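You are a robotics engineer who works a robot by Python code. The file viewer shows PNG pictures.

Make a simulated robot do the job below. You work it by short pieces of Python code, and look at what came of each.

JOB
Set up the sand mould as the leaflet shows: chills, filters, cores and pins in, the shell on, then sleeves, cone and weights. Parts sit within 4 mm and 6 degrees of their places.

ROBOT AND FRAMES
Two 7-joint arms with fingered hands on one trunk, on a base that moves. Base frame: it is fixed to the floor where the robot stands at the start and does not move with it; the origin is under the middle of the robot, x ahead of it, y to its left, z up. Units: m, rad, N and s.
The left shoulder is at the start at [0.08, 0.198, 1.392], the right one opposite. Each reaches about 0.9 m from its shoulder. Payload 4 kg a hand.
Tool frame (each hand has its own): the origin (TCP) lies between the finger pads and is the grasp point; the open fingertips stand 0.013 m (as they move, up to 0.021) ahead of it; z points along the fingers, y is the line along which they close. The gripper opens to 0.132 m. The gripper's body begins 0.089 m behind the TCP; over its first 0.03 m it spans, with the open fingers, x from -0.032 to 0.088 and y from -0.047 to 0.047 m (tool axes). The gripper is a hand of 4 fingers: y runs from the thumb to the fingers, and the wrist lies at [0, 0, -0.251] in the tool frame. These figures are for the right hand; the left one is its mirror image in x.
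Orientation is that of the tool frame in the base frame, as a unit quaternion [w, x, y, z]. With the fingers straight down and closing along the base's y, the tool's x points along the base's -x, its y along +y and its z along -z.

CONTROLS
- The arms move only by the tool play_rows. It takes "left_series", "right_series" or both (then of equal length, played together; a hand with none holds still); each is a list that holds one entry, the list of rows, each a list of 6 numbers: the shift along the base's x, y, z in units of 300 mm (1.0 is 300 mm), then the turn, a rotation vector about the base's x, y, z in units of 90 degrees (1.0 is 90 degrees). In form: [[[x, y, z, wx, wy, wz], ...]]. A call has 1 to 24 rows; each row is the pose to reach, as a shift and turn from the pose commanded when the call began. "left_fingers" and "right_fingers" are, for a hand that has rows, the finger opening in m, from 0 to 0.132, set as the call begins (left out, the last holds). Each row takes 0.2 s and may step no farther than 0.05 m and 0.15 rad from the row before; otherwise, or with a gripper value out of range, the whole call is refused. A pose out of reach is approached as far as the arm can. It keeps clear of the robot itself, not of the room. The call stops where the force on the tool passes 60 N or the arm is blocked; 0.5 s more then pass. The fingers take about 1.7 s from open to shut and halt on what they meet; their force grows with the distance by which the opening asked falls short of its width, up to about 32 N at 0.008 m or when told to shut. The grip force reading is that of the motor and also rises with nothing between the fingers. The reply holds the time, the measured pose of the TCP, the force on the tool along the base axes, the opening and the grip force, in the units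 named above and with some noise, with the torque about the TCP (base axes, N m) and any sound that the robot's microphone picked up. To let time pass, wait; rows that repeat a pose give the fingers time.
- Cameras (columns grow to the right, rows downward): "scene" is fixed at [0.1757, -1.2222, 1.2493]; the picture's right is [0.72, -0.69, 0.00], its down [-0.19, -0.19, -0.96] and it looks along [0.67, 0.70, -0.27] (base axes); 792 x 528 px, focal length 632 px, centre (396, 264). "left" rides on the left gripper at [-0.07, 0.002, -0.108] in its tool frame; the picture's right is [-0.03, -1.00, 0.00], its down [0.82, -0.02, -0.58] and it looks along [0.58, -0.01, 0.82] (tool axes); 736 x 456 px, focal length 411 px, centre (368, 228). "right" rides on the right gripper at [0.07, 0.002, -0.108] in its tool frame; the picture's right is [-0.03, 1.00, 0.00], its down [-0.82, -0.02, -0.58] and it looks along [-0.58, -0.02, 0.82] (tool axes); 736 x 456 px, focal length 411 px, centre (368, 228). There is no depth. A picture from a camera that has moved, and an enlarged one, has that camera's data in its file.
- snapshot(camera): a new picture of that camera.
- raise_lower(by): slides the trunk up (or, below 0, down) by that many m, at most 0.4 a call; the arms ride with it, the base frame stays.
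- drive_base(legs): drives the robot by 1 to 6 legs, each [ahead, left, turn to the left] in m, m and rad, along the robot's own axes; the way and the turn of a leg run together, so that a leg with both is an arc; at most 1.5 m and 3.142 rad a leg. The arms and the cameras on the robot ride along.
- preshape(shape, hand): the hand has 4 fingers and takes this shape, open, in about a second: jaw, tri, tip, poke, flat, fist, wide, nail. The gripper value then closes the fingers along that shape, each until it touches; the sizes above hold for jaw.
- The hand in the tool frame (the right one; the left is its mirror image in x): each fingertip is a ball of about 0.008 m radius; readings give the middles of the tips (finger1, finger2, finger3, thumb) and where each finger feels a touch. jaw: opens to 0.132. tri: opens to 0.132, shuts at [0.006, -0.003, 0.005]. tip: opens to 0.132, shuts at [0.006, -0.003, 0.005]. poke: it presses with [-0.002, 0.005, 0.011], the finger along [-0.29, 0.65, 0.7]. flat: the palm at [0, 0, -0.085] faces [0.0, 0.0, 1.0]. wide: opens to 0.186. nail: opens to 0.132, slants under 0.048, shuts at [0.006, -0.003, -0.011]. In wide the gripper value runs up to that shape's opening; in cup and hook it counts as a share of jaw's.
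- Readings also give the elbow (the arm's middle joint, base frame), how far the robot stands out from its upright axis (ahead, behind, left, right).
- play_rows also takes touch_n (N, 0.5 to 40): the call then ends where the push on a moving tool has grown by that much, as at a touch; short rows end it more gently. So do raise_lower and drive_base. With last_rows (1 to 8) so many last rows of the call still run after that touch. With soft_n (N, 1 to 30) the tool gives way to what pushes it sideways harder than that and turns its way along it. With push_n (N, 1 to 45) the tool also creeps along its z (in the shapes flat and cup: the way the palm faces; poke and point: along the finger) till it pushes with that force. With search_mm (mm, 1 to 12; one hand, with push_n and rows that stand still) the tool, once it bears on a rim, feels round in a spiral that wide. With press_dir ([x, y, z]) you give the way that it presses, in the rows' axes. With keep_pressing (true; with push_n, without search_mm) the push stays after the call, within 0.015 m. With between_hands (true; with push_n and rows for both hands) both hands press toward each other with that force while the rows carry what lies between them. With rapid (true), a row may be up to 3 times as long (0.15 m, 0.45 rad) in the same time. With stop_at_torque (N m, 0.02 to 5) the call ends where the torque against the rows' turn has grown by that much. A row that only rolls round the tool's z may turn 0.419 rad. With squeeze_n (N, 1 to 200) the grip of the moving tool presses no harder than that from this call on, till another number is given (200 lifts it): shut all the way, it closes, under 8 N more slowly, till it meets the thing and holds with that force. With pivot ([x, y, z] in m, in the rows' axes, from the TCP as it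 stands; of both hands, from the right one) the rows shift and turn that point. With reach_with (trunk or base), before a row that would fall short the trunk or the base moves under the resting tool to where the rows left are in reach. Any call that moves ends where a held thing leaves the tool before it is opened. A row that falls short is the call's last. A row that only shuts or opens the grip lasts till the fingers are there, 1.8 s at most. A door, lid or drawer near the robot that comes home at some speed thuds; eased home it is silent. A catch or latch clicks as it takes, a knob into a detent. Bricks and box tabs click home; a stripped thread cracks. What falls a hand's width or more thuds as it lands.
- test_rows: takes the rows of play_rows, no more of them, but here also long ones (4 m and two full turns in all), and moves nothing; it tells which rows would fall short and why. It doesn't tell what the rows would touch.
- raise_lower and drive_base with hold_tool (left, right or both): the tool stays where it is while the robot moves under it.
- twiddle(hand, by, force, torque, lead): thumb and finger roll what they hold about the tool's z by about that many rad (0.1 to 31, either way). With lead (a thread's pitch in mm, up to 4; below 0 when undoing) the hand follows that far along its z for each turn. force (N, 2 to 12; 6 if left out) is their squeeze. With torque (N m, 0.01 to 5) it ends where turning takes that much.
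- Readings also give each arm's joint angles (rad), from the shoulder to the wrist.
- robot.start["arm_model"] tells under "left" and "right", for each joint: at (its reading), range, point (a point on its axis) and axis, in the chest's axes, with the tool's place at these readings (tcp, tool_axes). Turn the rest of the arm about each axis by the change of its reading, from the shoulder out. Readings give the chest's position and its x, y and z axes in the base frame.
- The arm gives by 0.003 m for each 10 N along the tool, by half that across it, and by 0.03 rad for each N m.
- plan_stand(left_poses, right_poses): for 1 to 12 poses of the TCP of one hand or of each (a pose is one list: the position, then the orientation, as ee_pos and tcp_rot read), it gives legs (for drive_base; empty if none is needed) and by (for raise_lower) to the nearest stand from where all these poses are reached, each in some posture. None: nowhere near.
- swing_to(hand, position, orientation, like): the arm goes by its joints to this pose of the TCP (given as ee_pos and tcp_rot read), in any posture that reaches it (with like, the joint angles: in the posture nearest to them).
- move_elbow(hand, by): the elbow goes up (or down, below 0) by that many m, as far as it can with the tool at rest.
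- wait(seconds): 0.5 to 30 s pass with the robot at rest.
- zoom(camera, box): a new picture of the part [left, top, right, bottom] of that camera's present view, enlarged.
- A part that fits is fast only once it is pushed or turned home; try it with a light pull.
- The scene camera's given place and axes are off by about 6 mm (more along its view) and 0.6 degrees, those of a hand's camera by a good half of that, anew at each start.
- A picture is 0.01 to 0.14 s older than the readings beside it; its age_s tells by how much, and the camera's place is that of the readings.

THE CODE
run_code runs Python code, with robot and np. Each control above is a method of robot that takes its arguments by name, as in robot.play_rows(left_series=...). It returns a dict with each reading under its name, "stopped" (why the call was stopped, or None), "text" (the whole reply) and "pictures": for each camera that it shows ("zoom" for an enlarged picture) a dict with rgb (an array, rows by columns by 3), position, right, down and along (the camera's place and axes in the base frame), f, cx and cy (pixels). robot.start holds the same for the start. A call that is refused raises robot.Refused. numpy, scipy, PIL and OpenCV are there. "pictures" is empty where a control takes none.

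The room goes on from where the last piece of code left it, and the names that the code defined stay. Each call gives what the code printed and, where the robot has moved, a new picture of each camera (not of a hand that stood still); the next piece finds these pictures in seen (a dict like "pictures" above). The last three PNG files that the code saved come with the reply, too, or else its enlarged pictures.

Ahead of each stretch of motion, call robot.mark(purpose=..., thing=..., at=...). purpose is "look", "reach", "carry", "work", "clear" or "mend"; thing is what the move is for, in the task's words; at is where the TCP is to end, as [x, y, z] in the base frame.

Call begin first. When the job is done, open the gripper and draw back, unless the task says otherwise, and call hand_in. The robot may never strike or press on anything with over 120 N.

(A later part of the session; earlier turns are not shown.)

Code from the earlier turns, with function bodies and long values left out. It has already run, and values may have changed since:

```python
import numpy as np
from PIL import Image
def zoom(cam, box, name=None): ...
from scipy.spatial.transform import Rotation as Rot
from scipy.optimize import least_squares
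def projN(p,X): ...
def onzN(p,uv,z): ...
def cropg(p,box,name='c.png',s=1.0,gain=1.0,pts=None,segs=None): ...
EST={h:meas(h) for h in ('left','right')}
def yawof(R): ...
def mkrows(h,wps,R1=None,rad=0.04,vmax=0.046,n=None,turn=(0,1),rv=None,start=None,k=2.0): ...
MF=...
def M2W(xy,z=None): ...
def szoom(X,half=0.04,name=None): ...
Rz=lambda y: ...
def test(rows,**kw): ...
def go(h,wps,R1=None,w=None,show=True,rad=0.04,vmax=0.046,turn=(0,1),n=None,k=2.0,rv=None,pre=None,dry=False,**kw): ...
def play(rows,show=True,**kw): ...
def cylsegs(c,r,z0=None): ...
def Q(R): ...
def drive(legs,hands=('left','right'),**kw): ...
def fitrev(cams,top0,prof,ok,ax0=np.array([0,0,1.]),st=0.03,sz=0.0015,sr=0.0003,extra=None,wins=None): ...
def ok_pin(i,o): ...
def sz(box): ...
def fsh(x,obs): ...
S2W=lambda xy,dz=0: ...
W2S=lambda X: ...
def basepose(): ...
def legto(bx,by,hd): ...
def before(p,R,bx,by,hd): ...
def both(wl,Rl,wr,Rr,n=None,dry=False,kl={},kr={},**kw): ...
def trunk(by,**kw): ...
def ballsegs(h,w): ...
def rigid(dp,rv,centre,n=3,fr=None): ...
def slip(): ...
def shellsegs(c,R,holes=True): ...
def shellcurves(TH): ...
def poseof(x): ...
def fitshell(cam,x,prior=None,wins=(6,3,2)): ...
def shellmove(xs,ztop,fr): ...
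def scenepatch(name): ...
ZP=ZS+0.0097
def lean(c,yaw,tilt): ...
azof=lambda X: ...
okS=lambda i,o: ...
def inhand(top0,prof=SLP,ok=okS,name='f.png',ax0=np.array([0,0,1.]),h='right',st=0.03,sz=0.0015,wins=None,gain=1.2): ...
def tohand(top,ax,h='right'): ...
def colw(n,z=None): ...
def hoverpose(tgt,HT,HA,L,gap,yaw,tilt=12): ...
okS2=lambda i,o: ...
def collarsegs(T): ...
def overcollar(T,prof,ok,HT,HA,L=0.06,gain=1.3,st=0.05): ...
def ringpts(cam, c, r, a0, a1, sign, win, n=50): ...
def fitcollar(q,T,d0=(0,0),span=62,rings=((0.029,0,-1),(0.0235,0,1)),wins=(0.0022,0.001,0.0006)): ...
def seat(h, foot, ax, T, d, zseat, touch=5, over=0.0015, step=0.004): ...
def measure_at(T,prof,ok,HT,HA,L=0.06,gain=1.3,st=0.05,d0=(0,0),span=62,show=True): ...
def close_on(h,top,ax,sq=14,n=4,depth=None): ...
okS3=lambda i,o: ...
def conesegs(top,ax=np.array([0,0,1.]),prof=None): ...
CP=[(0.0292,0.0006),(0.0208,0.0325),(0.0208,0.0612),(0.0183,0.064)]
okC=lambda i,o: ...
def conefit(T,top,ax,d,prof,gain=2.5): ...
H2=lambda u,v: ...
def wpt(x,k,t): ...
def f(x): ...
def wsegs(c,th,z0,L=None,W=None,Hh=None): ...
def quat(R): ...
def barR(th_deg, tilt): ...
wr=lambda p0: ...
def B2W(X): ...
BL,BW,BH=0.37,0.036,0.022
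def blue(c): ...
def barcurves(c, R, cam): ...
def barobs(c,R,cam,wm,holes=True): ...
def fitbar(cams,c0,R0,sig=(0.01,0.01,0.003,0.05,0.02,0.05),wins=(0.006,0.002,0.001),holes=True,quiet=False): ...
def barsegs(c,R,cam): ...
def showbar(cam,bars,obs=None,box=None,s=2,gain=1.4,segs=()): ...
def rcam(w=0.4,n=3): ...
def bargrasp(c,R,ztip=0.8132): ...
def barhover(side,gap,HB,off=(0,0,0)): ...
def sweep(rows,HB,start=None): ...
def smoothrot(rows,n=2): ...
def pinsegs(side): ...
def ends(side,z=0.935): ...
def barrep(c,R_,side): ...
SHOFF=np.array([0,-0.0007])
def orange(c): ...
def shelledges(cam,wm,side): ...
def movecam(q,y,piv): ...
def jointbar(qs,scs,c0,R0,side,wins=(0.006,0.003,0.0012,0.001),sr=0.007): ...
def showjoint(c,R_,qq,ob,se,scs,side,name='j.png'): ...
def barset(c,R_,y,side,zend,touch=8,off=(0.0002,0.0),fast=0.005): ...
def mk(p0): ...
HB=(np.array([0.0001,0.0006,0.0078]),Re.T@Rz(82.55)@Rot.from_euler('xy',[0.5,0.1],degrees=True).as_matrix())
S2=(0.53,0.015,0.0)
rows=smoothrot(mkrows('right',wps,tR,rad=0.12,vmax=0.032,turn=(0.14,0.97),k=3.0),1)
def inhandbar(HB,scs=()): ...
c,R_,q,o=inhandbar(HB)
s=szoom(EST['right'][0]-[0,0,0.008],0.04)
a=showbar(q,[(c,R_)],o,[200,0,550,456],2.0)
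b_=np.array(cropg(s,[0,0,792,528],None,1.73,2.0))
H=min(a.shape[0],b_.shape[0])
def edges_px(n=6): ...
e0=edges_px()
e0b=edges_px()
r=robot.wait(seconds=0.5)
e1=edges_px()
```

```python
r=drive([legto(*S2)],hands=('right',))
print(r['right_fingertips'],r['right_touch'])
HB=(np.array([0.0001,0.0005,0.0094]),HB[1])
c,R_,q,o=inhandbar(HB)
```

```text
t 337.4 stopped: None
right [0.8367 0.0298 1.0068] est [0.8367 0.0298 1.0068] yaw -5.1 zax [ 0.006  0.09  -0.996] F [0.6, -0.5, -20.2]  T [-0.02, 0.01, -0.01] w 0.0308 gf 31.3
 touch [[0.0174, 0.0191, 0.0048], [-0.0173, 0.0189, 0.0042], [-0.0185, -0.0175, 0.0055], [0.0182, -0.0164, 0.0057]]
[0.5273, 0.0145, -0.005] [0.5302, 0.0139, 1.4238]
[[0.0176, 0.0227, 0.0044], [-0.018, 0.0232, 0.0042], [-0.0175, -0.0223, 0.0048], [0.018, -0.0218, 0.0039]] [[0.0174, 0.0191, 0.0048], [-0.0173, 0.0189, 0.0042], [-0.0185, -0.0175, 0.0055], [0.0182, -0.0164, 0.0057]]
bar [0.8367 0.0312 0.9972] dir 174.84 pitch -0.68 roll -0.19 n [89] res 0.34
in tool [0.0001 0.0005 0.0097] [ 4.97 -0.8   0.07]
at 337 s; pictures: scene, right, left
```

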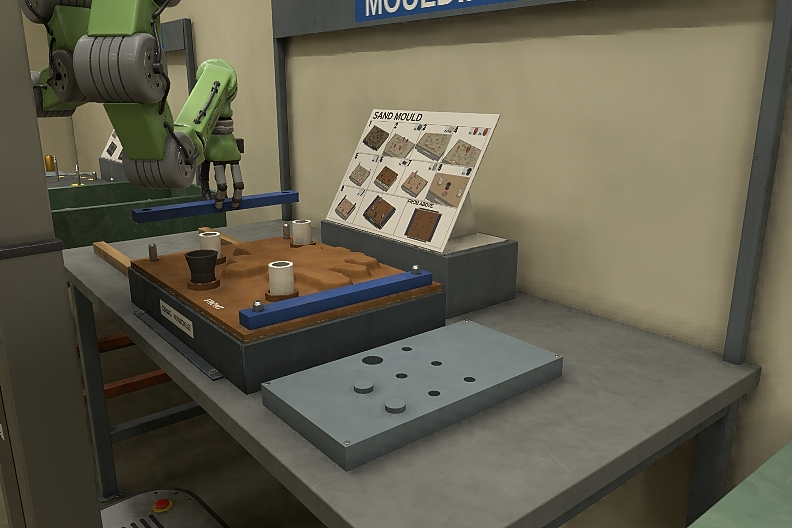

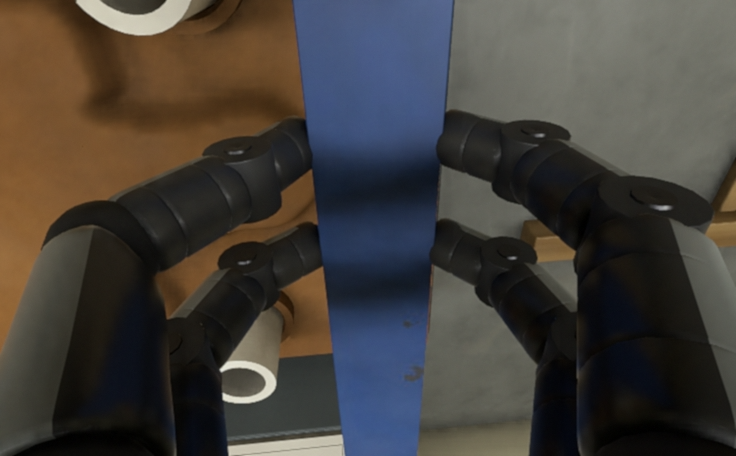

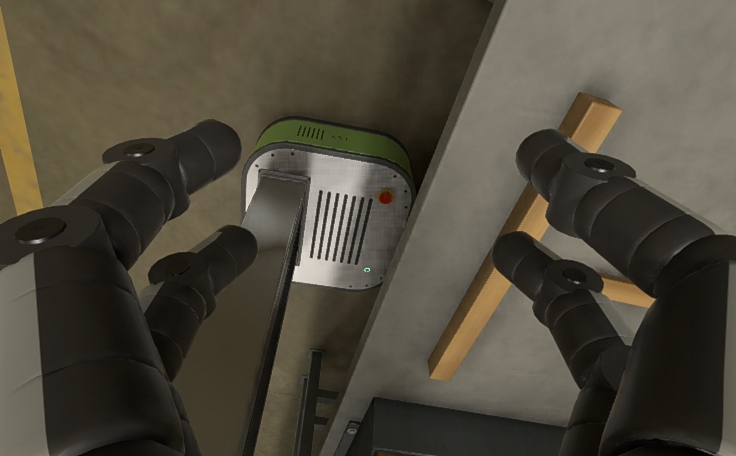

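```python
pe,Re=EST['right']; HB=(Re.T@(c-pe),Re.T@R_)
hp,hR=barhover(1,0.010,HB,off=(-0.0005,0.001,0)); print(hp,yawof(hR))
rows=mkrows('right',[hp+[-0.001,-0.002,0.018],hp],hR,rad=0.02,n=4,turn=(0,0.7)); print(sweep(rows,HB))
assert test({'right':rows})
r=play({'right':rows})
q=rcam(); s1,s2=ends(1,0.935); pe,Re=EST['right']
c,R_=pe+Re@HB[0],Re@HB[1]
SLS=sum([cylsegs(colw(n,ZP+0.06),0.021)+collarsegs(colw(n)) for n in ('CL','CF')],[])
a=showbar(q,[(c,R_)],None,None,2.2,1.5,SLS)
b_=np.hstack([showbar(s,[(c,R_)],None,None,1.02,1.5,pinsegs(1)) for s in (s1,s2)]); W=min(a.shape[1],b_.shape[1])
Image.fromarray(np.vstack([a[:,:W],b_[:,:W]])).save('k.png')
```

```text
[0.8448 0.0472 0.9621] -4.640451294518061
{'CF': 0.053, 'CL': 0.044, 'pin11': 0.014, 'pin-11': 0.014, 'mould': 0.046, 'dome': 0.057, 'leaflet': 0.058}
t 338.7 stopped: None
right [0.845  0.05   0.9615] est [0.8449 0.048  0.9619] yaw -4.6 zax [-0.009  0.084 -0.996] F [-0.2, 0.4, -19.9]  T [-0.02, -0.02, 0.0] w 0.0308 gf 32.2
 touch [[0.0181, 0.0191, 0.005], [-0.0177, 0.0194, 0.0056], [-0.0178, -0.0181, 0.0051], [0.0173, -0.0168, 0.0048]]
at 339 s; pictures: scene, right, k.png
```

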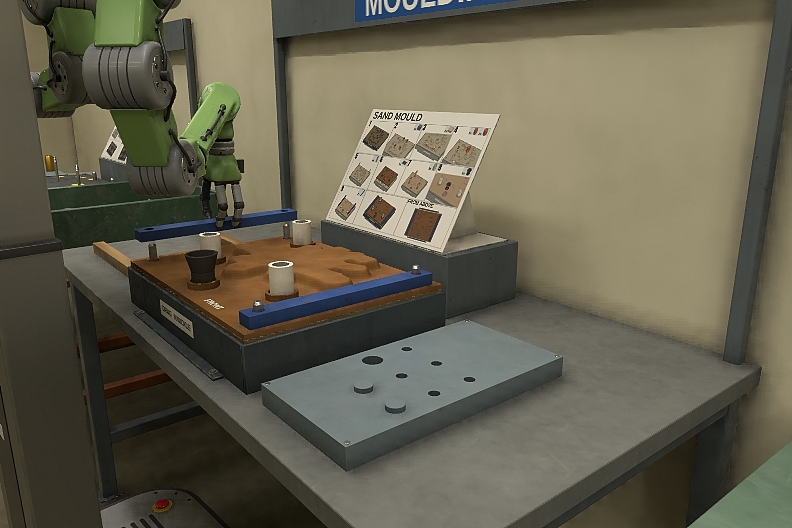

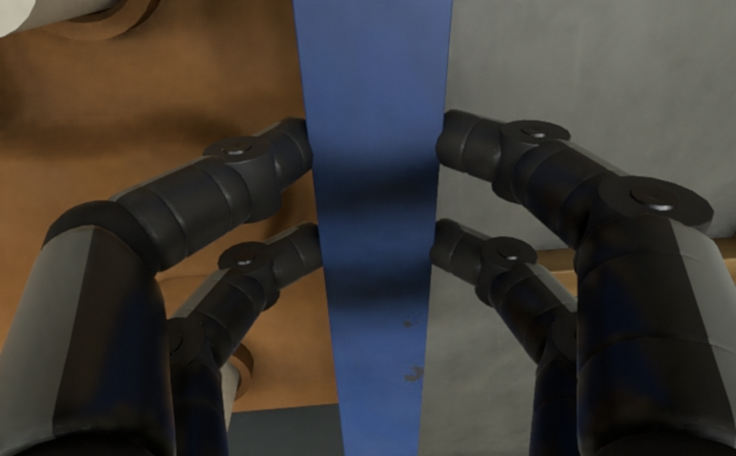

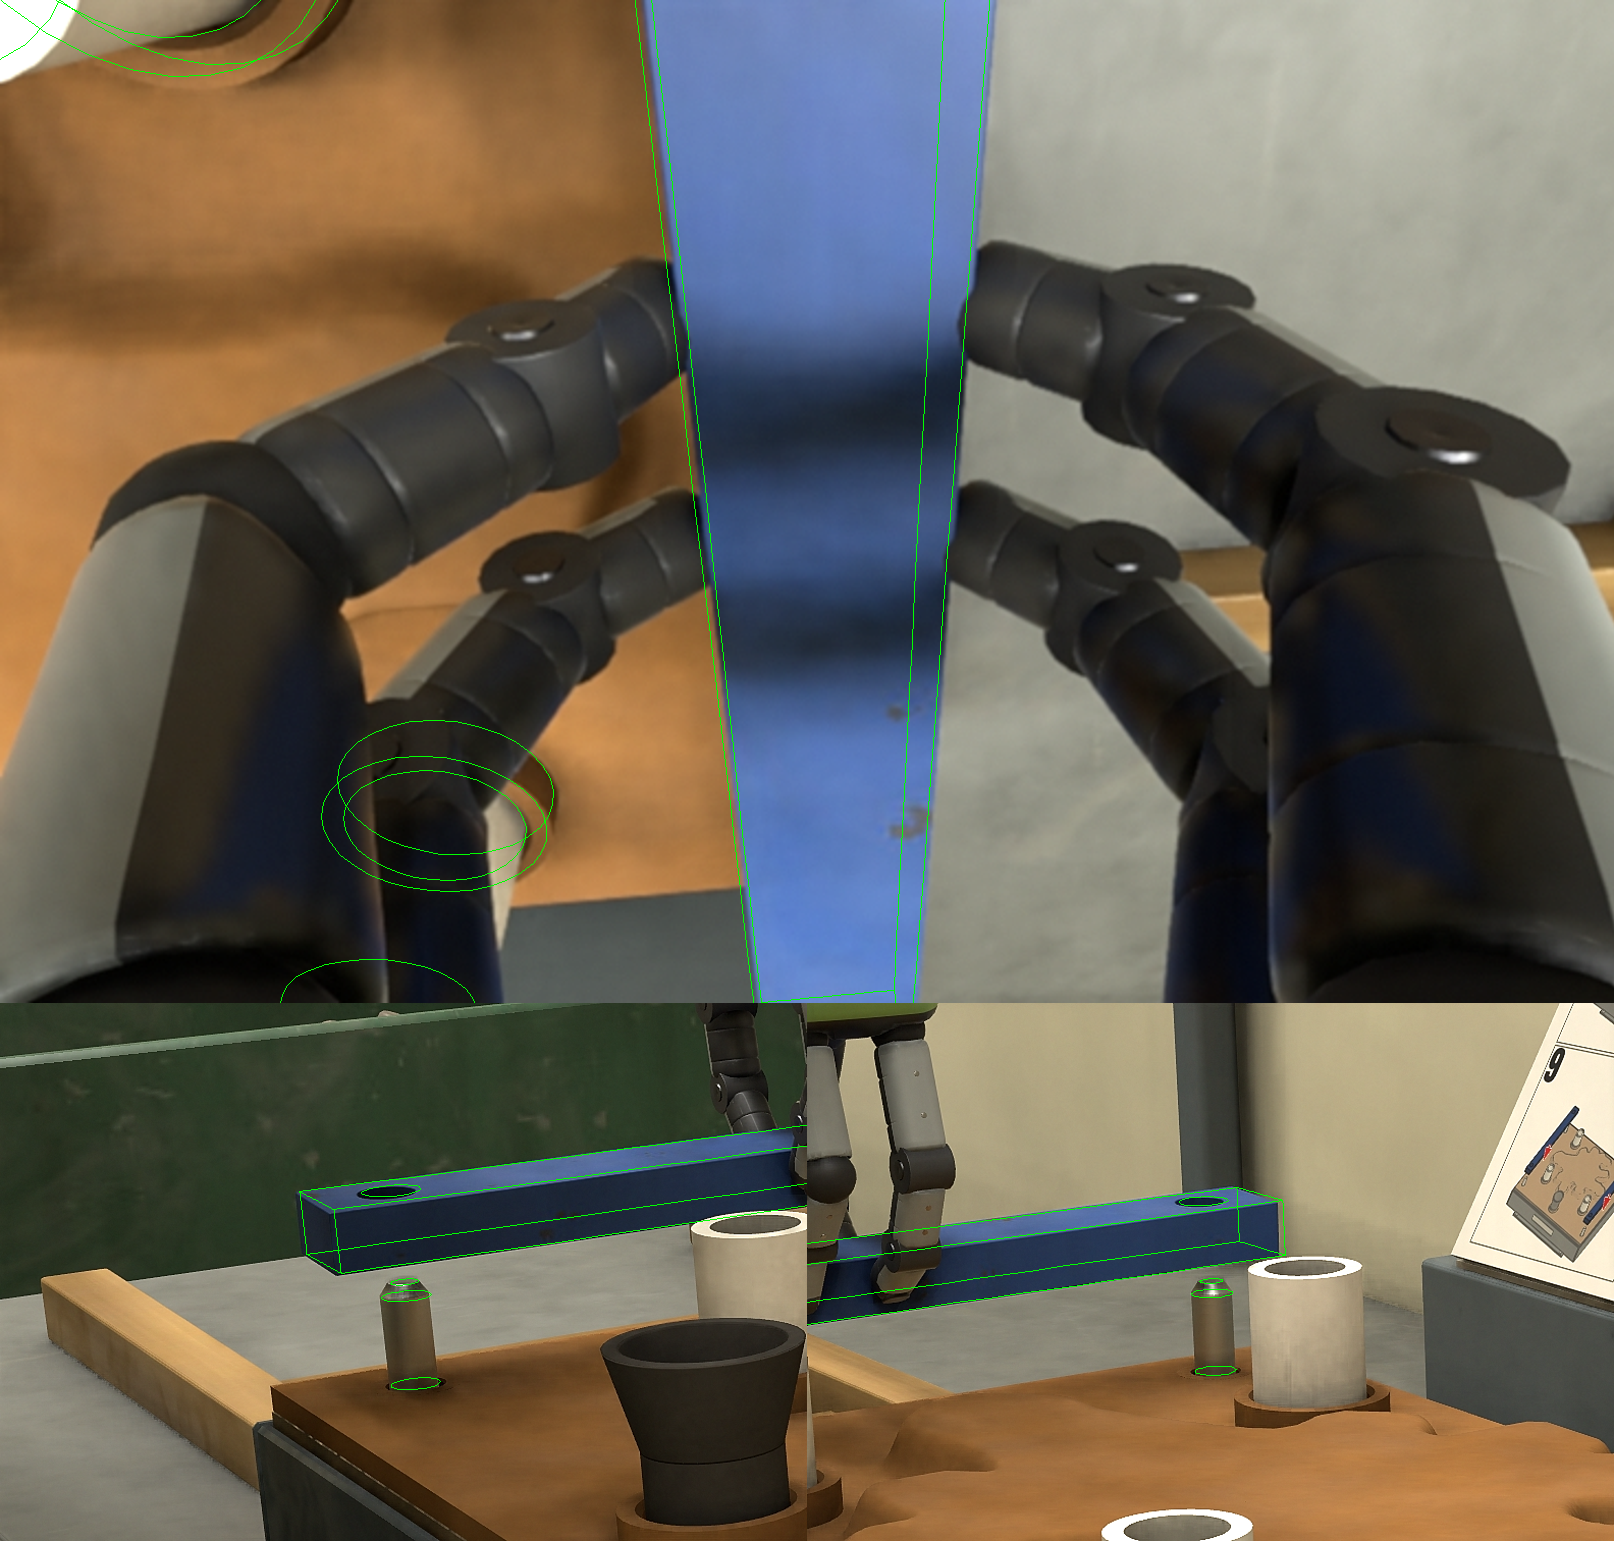

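```python
a=np.array(cropg(q,[0,0,180,60],None,8,1.8)); b_=np.array(cropg(q,[190,320,370,456],None,8,2.0))
Image.fromarray(np.vstack([a,b_])).save('g.png')
```

```text
at 339 s; pictures: g.png
```

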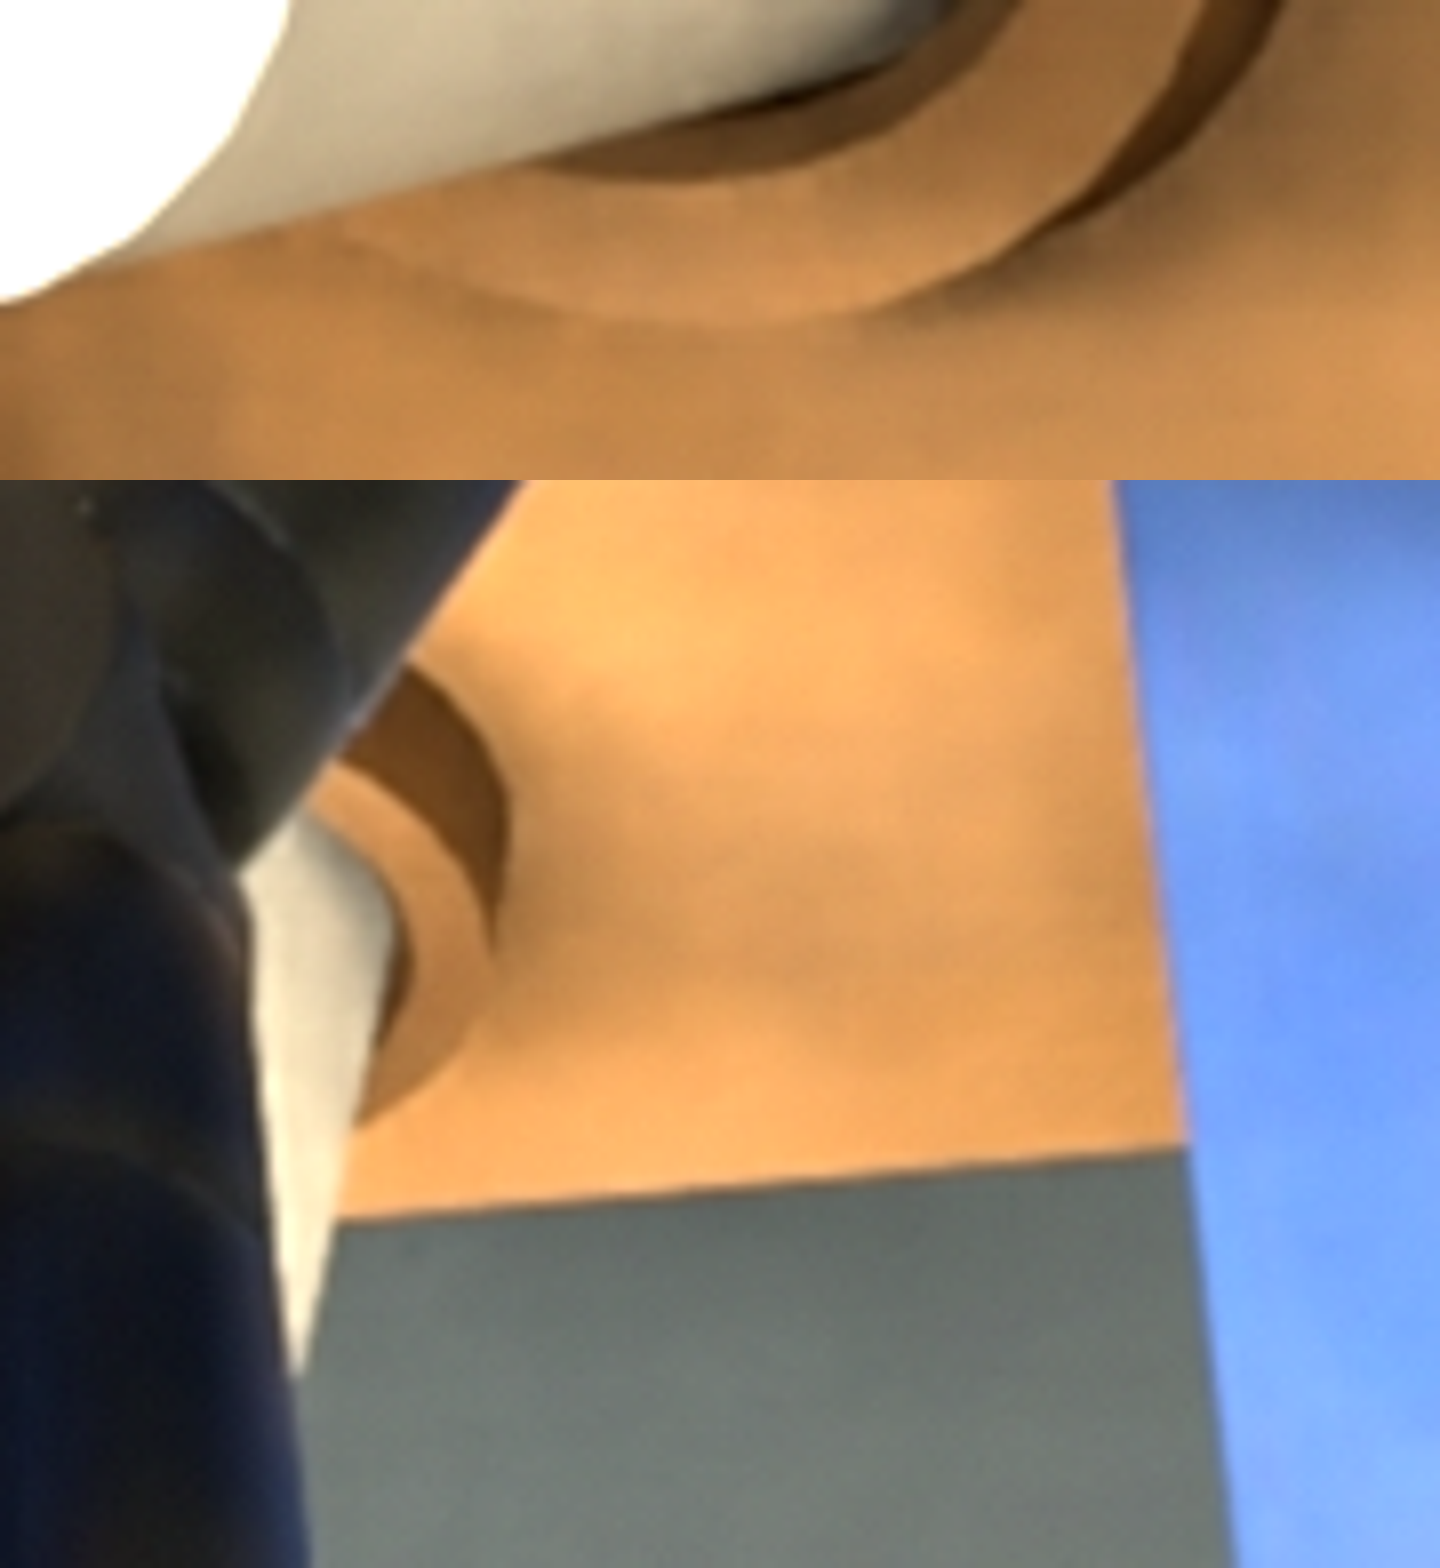

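```python
A_=lambda P:np.array(P)/8.; B_=lambda P:(np.array(P)-[0,480])/8.+[190,320]
LM=[('CL',0.029,0.012,A_([(1203,5),(1160,100),(1085,192),(1000,255),(900,300),(760,326),(560,310),(400,258)])),
    ('CL',0.0235,0.012,A_([(1020,5),(960,75),(880,135),(790,168),(690,183),(580,175)])),
    ('CL',0.029,0.0,A_([(1282,5),(1235,85),(1170,160),(1100,210)])),
    ('CL',0.021,0.060,A_([(287,10),(235,130),(140,230),(30,292)])),
    ('CF',0.029,0.0,B_([(420,668),(470,720),(500,775),(510,830)])),
    ('CF',0.029,0.012,B_([(345,762),(410,808),(460,865),(492,950),(482,1015),(440,1075),(375,1120)])),
    ('CF',0.0235,0.012,B_([(370,855),(402,905),(413,965),(398,1020)]))]
def jointbar2(q,scs,c0,R0,side,LM,wins=(0.004,0.002,0.0012,0.001),sr=0.005):
    piv=EST['right'][0]; un=lambda x:(c0+x[:3],R0@Rot.from_rotvec(x[3:6]).as_matrix(),movecam(q,x[6:],piv)); x=np.zeros(12)
    sig=np.array([0.006,0.006,0.005,0.01,0.03,0.03,0.003,0.003,0.002,sr,sr,sr*1.5])
    for it,wm in enumerate(wins):
        c,R,qq=un(x); ob=[[np.array(v) for v in zip(*barobs(c,R,cam,wm))] for cam in [qq]+scs]; se=shelledges(qq,wm,side)
        def f(x,rep=False):
            c,R,qq=un(x); out=[]
            for cam,o in zip([qq]+scs,ob):
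                if o: P,n,uv,sc=o; out.append(((projN(cam,P@R.T+c)-uv)*n).sum(1)/np.maximum(0.3,0.0002*sc)*min(1,(30/len(P))**0.5))
            if se: X,n,uv,sc=se; out.append(((projN(qq,X)-uv)*n).sum(1)/np.maximum(0.3,0.0002*sc)*min(1,(10/len(X))**0.5))
            for nm,r_,dz,uv in LM:
                e=np.linalg.norm(onzN(qq,uv,ZP+dz)[:,:2]-colw(nm)[:2],axis=1)-r_; out.append(e/(0.0004 if dz<0.05 else 0.0012))
                if rep: print(nm,r_,dz,(e*1000).round(1))
            return np.concatenate(out+[x/sig])
        sol=least_squares(f,x,x_scale=0.001,loss='cauchy' if it else 'soft_l1'); x=sol.x
    f(x,True)
    c,R,qq=un(x); print('bar',c,'dir err %.2f'%((np.degrees(np.arctan2(R[1,0],R[0,0]))-MF[1])%360-180),'pitch %.2f roll %.2f'%(np.degrees(np.arcsin(R[2,0])),np.degrees(np.arcsin(R[2,1]))),'cam',x[6:9].round(4),np.degrees(x[9:]).round(2),'n',[len(o[0]) if o else 0 for o in ob+[se]],'res',np.median(np.abs(sol.fun)).round(2))
    print('sd mm',(np.sqrt(np.diag(np.linalg.inv(sol.jac.T@sol.jac)))[:6]*1000).round(2))
    barrep(c,R,side); return c,R,[qq],ob,[se],x[6:]
c,R_,qq,ob,se,y=jointbar2(q,[s1,s2],pe+Re@HB[0],Re@HB[1],1,LM)
showjoint(c,R_,qq,ob,se,[s1,s2],1,'d.png')
```

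```text
CL 0.029 0.012 [-0.2  0.   0.1  0.1  0.1  0.1  0.2  0.1]
CL 0.0235 0.012 [-0.2 -0.2 -0.  -0.   0.   0. ]
CL 0.029 0.0 [-0.4 -0.3 -0.2 -0.2]
CL 0.021 0.06 [-0.6 -0.3 -0.2  0. ]
CF 0.029 0.0 [-0.1 -0.1 -0.1 -0. ]
CF 0.029 0.012 [0.4 0.4 0.3 0.5 0.5 0.3 0. ]
CF 0.0235 0.012 [0.4 0.3 0.1 0.2]
bar [0.8429 0.0496 0.9522] dir err 0.09 pitch -0.00 roll -1.06 cam [-0.0016 -0.0007  0.0006] [ 0.01  0.26 -0.03] n [90, 112, 117, 23] res 0.25
sd mm [0.23 0.37 0.09 2.23 0.44 1.6 ]
hole -1 off (x,y) mm [-2.5  1.8] above pin 9.7 above plate 46.1
hole 1 off (x,y) mm [-2.5  2.4] above pin 9.8 above plate 46.1
at 339 s; pictures: d.png
```

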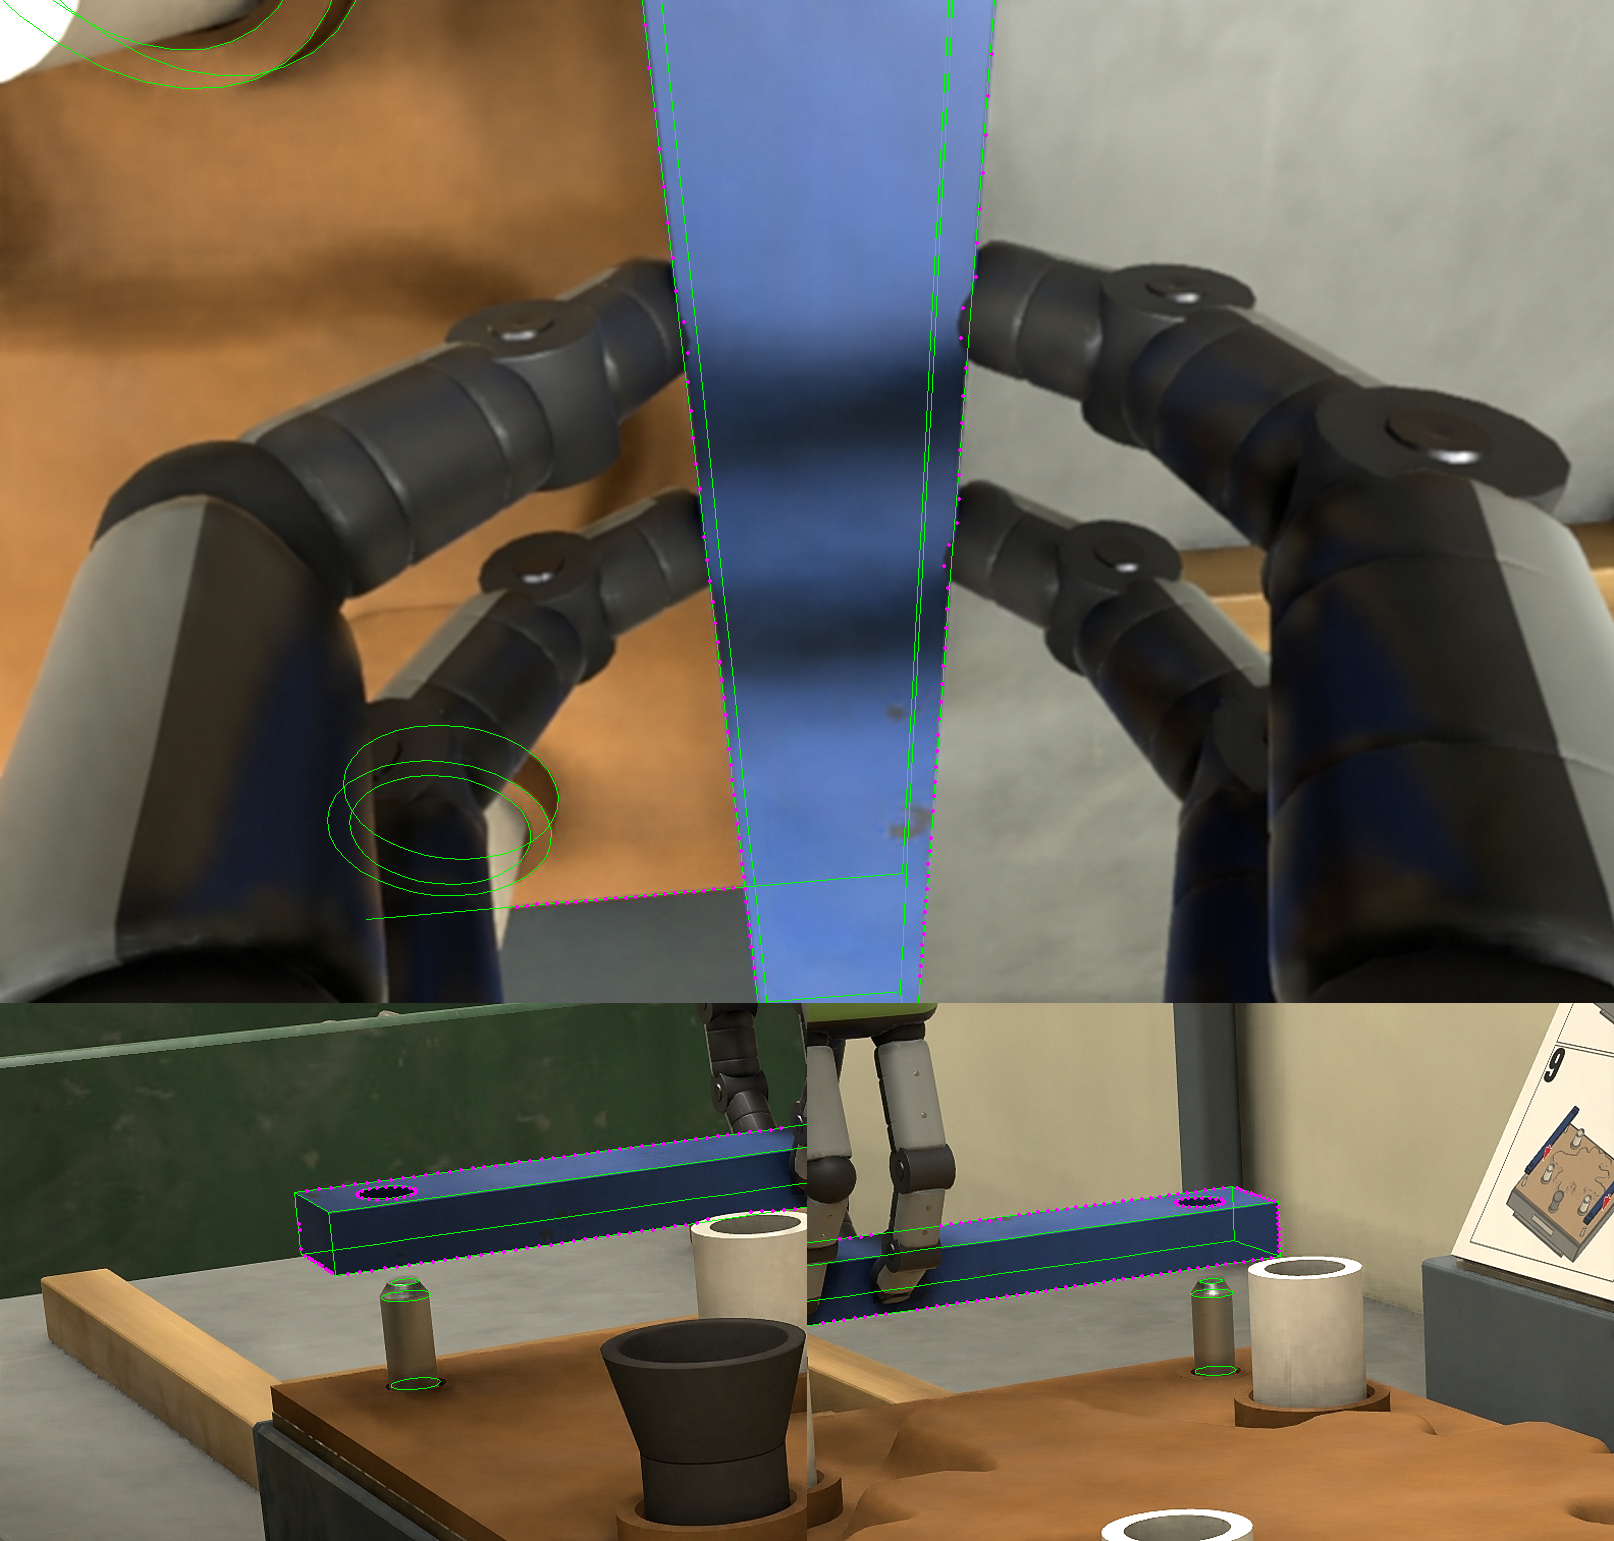

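```python
pe,Re=EST['right']
HB=(Re.T@(c-y[:3]-pe),Re.T@Rot.from_rotvec(-y[3:]).as_matrix()@R_); print(HB[0])
r=barset(c,R_,y,1,ZP-0.0015,touch=10,off=(-0.0005,0.0))
s1,s2=ends(1,0.915)
c,R_,o=fitbar([s1,s2],M2W([0,0.24],ZP+BH/2),Rz(MF[1]+180),sig=(0.002,0.001,0.002,0.005,0.005,0.003)); barrep(c,R_,1)
a=showbar(s1,[(c,R_)],o[:1],[200,130,600,450],2.4,1.5,pinsegs(1)); b_=showbar(s2,[(c,R_)],o[1:],[200,130,600,450],2.4,1.5,pinsegs(1))
Image.fromarray(np.hstack([a,b_])).save('e.png')
```

```text
[0.0004 0.0013 0.0104]
shift [ 0.0019 -0.0019  0.    ] turn [-1.06  0.09 -0.09] 11
t 341.4 stopped: None
right [0.8469 0.0485 0.9159] est [0.8468 0.0469 0.9148] yaw -4.7 zax [-0.009  0.068 -0.998] F [-0.7, 0.3, -18.6]  T [-0.1, -0.05, -0.01] w 0.0308 gf 31.3
 touch [[0.0183, 0.0191, 0.0053], [-0.0178, 0.0184, 0.0053], [-0.018, -0.0176, 0.0052], [0.0188, -0.0166, 0.005]]
went down 0.0471 of 0.0476
bar [0.8448 0.0475 0.9059] dir 175.28 pitch -0.01 roll -0.30 n [60, 62] res 0.22
hole -1 off (x,y) mm [-0.4  0.2] above pin -36.7 above plate -0.3
hole 1 off (x,y) mm [-0.4 -0.1] above pin -36.6 above plate -0.3
at 341 s; pictures: scene, right, e.png
```

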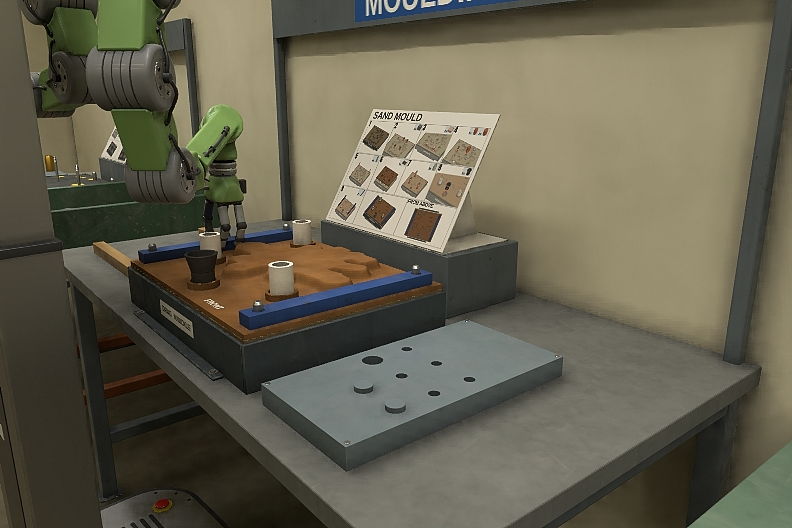

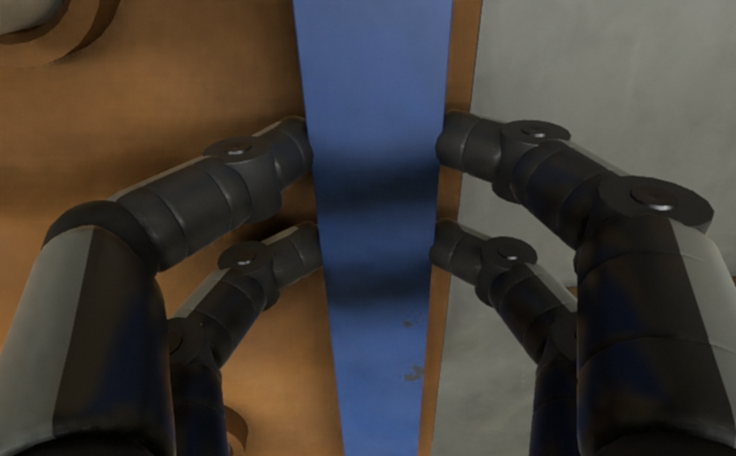

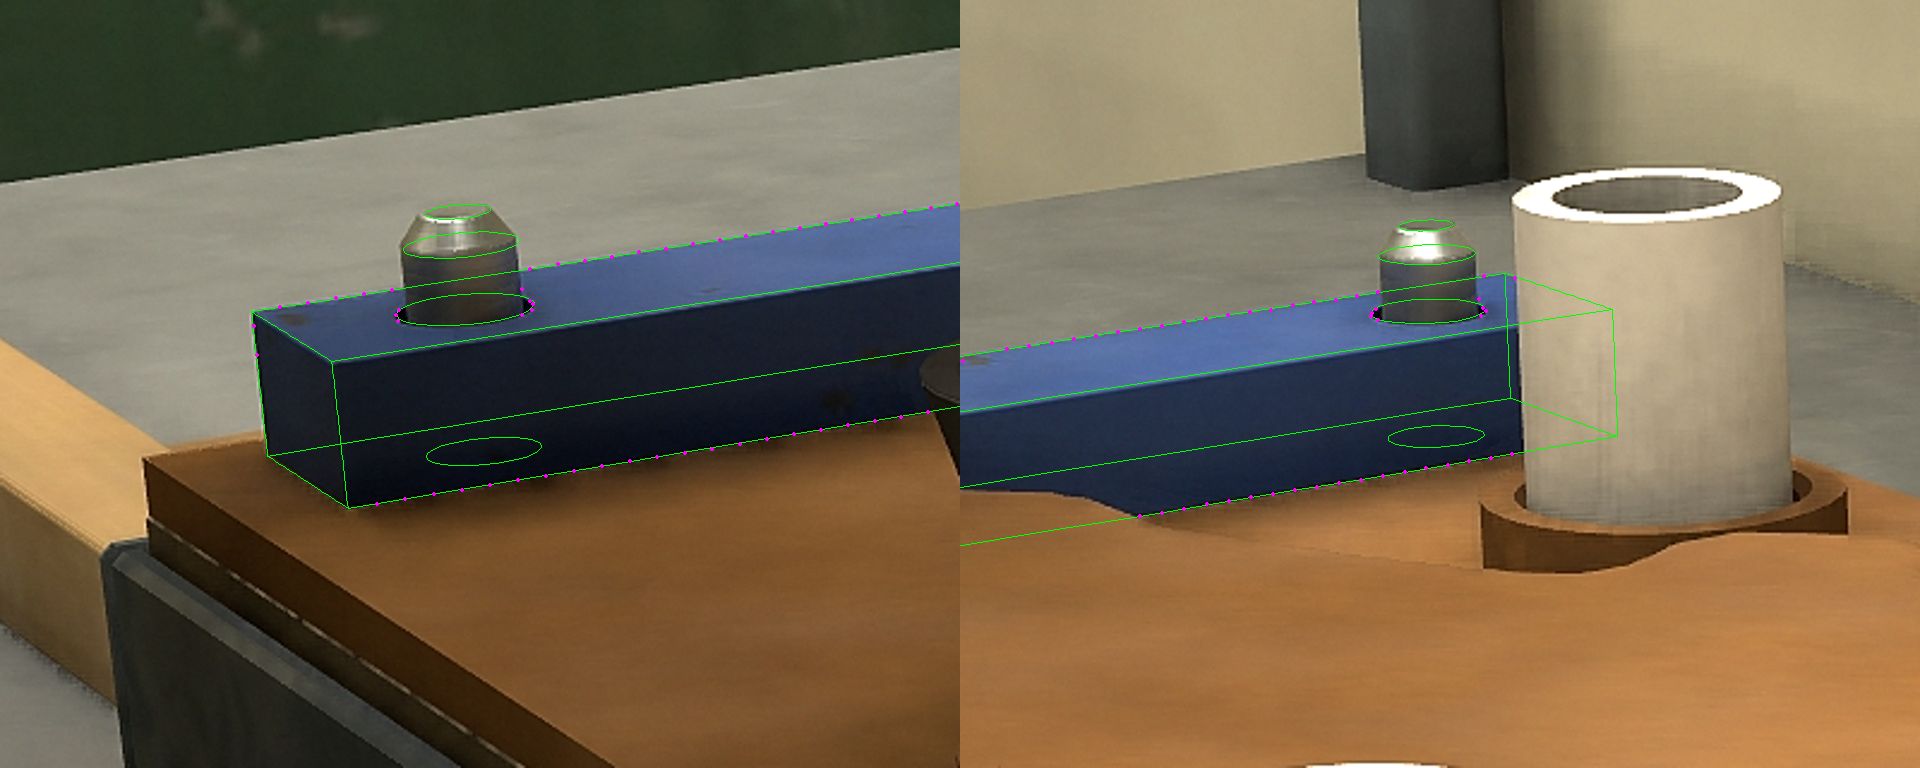

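```python
p0,R0_=EST['right']
end=np.array([0.835,0.05,1.04]); Rend=Rot.from_rotvec(np.radians(-12)*np.array([-np.sin(0.75),np.cos(0.75),0])).as_matrix()@R0_
rows=mkrows('right',[p0+[0,0,0.055],end],Rend,rad=0.04,turn=(0.3,1),n=6); ok=test({'right':rows}); print(ok,Rend[:,2])
if ok:
    robot.mark(purpose='clear',thing='second weight',at=end.tolist())
    r=play({'right':np.array([[0,0,z/0.3,0,0,0] for z in (-0.001,-0.001,0.0)])},right_fingers=0.05)
    r=go('right',[EST['right'][0]+[0,0,0.055],end],Rend,rad=0.04,turn=(0.3,1),n=6,w=0.08)
```

```text
True [ 0.142   0.2087 -0.9676]
t 342.5 stopped: None
right [0.8467 0.0505 0.9144] est [0.8468 0.048  0.9147] yaw -4.4 zax [-0.009  0.076 -0.997] F [1.5, 5.1, -2.1]  T [0.18, 0.03, 0.12] w 0.0489 gf 0.0
 touch [None, None, [-0.02, -0.0298, 0.0063], None]
t 344.8 stopped: None
right [0.8343 0.0481 1.0393] est [0.8348 0.0494 1.0398] yaw -3.7 zax [ 0.141  0.205 -0.969] F [0.1, -0.5, -0.7]  T [0.02, 0.01, 0.02] w 0.0827 gf 0.0
at 345 s; pictures: scene, right
```

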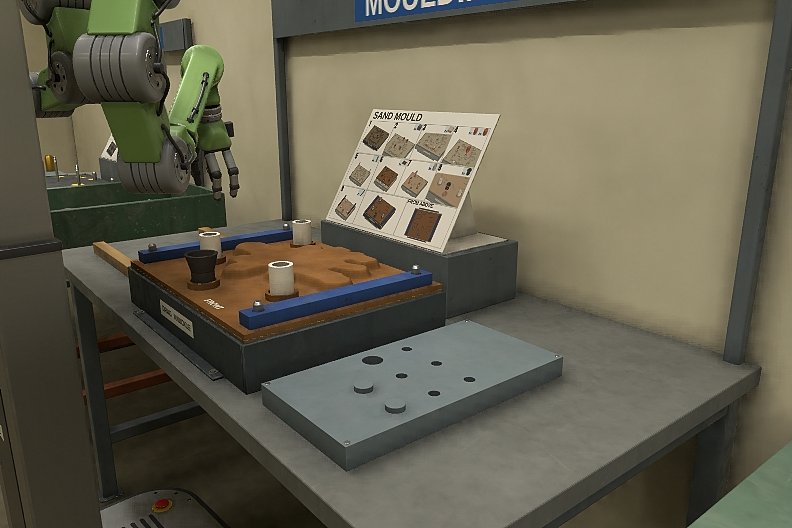

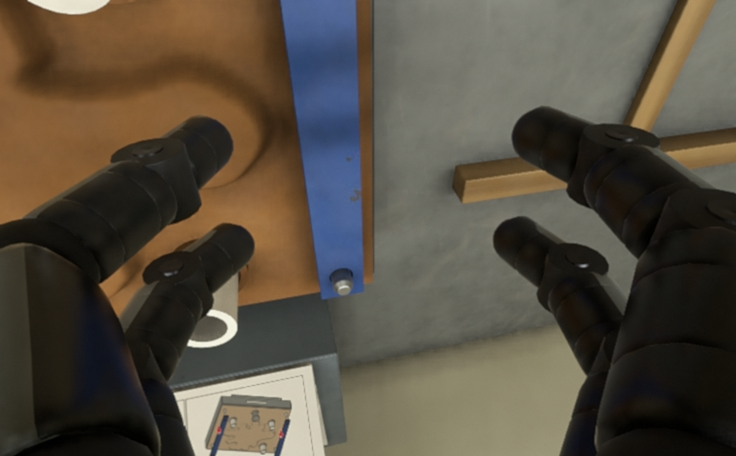

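```python
allsegs=lambda cam: sum([barsegs(M2W([0,0.24*sd],ZP+BH/2),Rz(MF[1]),cam) for sd in (1,-1)],[])+pinsegs(1)+pinsegs(-1)+sum([cylsegs(colw(n,ZP+0.06),0.021)+collarsegs(colw(n)) for n in ('CL','CF','CR')],[])+conesegs(colw('CS',ZP+0.0635),prof=CP[:2])+collarsegs(colw('CS'))+shellsegs(M2W(SHOFF,ZP),Rz(MF[1]),False)
sL=sz([120,210,300,330]); sR=sz([240,215,450,355])
cropg(sL,[0,0,792,528],'l1.png',2.2,1.5,segs=allsegs(sL)); cropg(sR,[0,0,792,528],'l2.png',2.2,1.5,segs=allsegs(sR))
for sd in (-1,1):
    c,R_,o=fitbar(ends(sd,0.915),M2W([0,0.24*sd],ZP+BH/2),Rz(MF[1]+180),sig=(0.002,0.001,0.001,0.005,0.005,0.003)); barrep(c,R_,sd)
for n in ('CL','CF','CR'):
    t,a_,o=fitrev([szoom(colw(n,ZP+0.035),0.04)],colw(n,ZP+0.06),[(0.021,0),(0.021,0.048)],okS3,st=0.02,sz=0.0003,wins=(0.002,0.001,0.001)); print(n,((t-colw(n,ZP+0.06))*1000).round(1))
q=rcam(); c,R_,o=fitbar([q],M2W([0,0.24],ZP+BH/2),Rz(MF[1]+180),holes=False)
pz=zoom('right',[280,230,420,317],'l3.png')
```

```text
bar [ 0.8071 -0.4308  0.9053] dir 175.27 pitch 0.01 roll 0.75 n [88, 100] res 0.08
hole -1 off (x,y) mm [1.  0.1] above pin -37.2 above plate -0.8
hole 1 off (x,y) mm [ 1.  -0.2] above pin -37.2 above plate -0.8
bar [0.8448 0.0477 0.9057] dir 175.31 pitch 0.00 roll 0.57 n [61, 74] res 0.16
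hole -1 off (x,y) mm [-0.4  0.1] above pin -36.8 above plate -0.4
hole 1 off (x,y) mm [-0.4  0. ] above pin -36.8 above plate -0.5
rev top [ 0.7664 -0.0405  0.9552] ax [-0.01  -0.023  1.   ] dr -0.0001 n [95] res 0.11
CL [-1.6 -3.3  0.1]
rev top [ 0.979  -0.0668  0.9552] ax [-0.013 -0.018  1.   ] dr -0.0001 n [131] res 0.21
CF [-2.5 -2.1  0.1]
rev top [ 0.7423 -0.3392  0.9552] ax [-0.019 -0.028  0.999] dr -0.0 n [154] res 0.27
CR [-1.2 -3.   0.1]
bar [0.8456 0.0497 0.9051] dir 175.34 pitch -0.16 roll -0.40 n [120] res 0.15
at 345 s; pictures: l1.png, l2.png, l3.png
```

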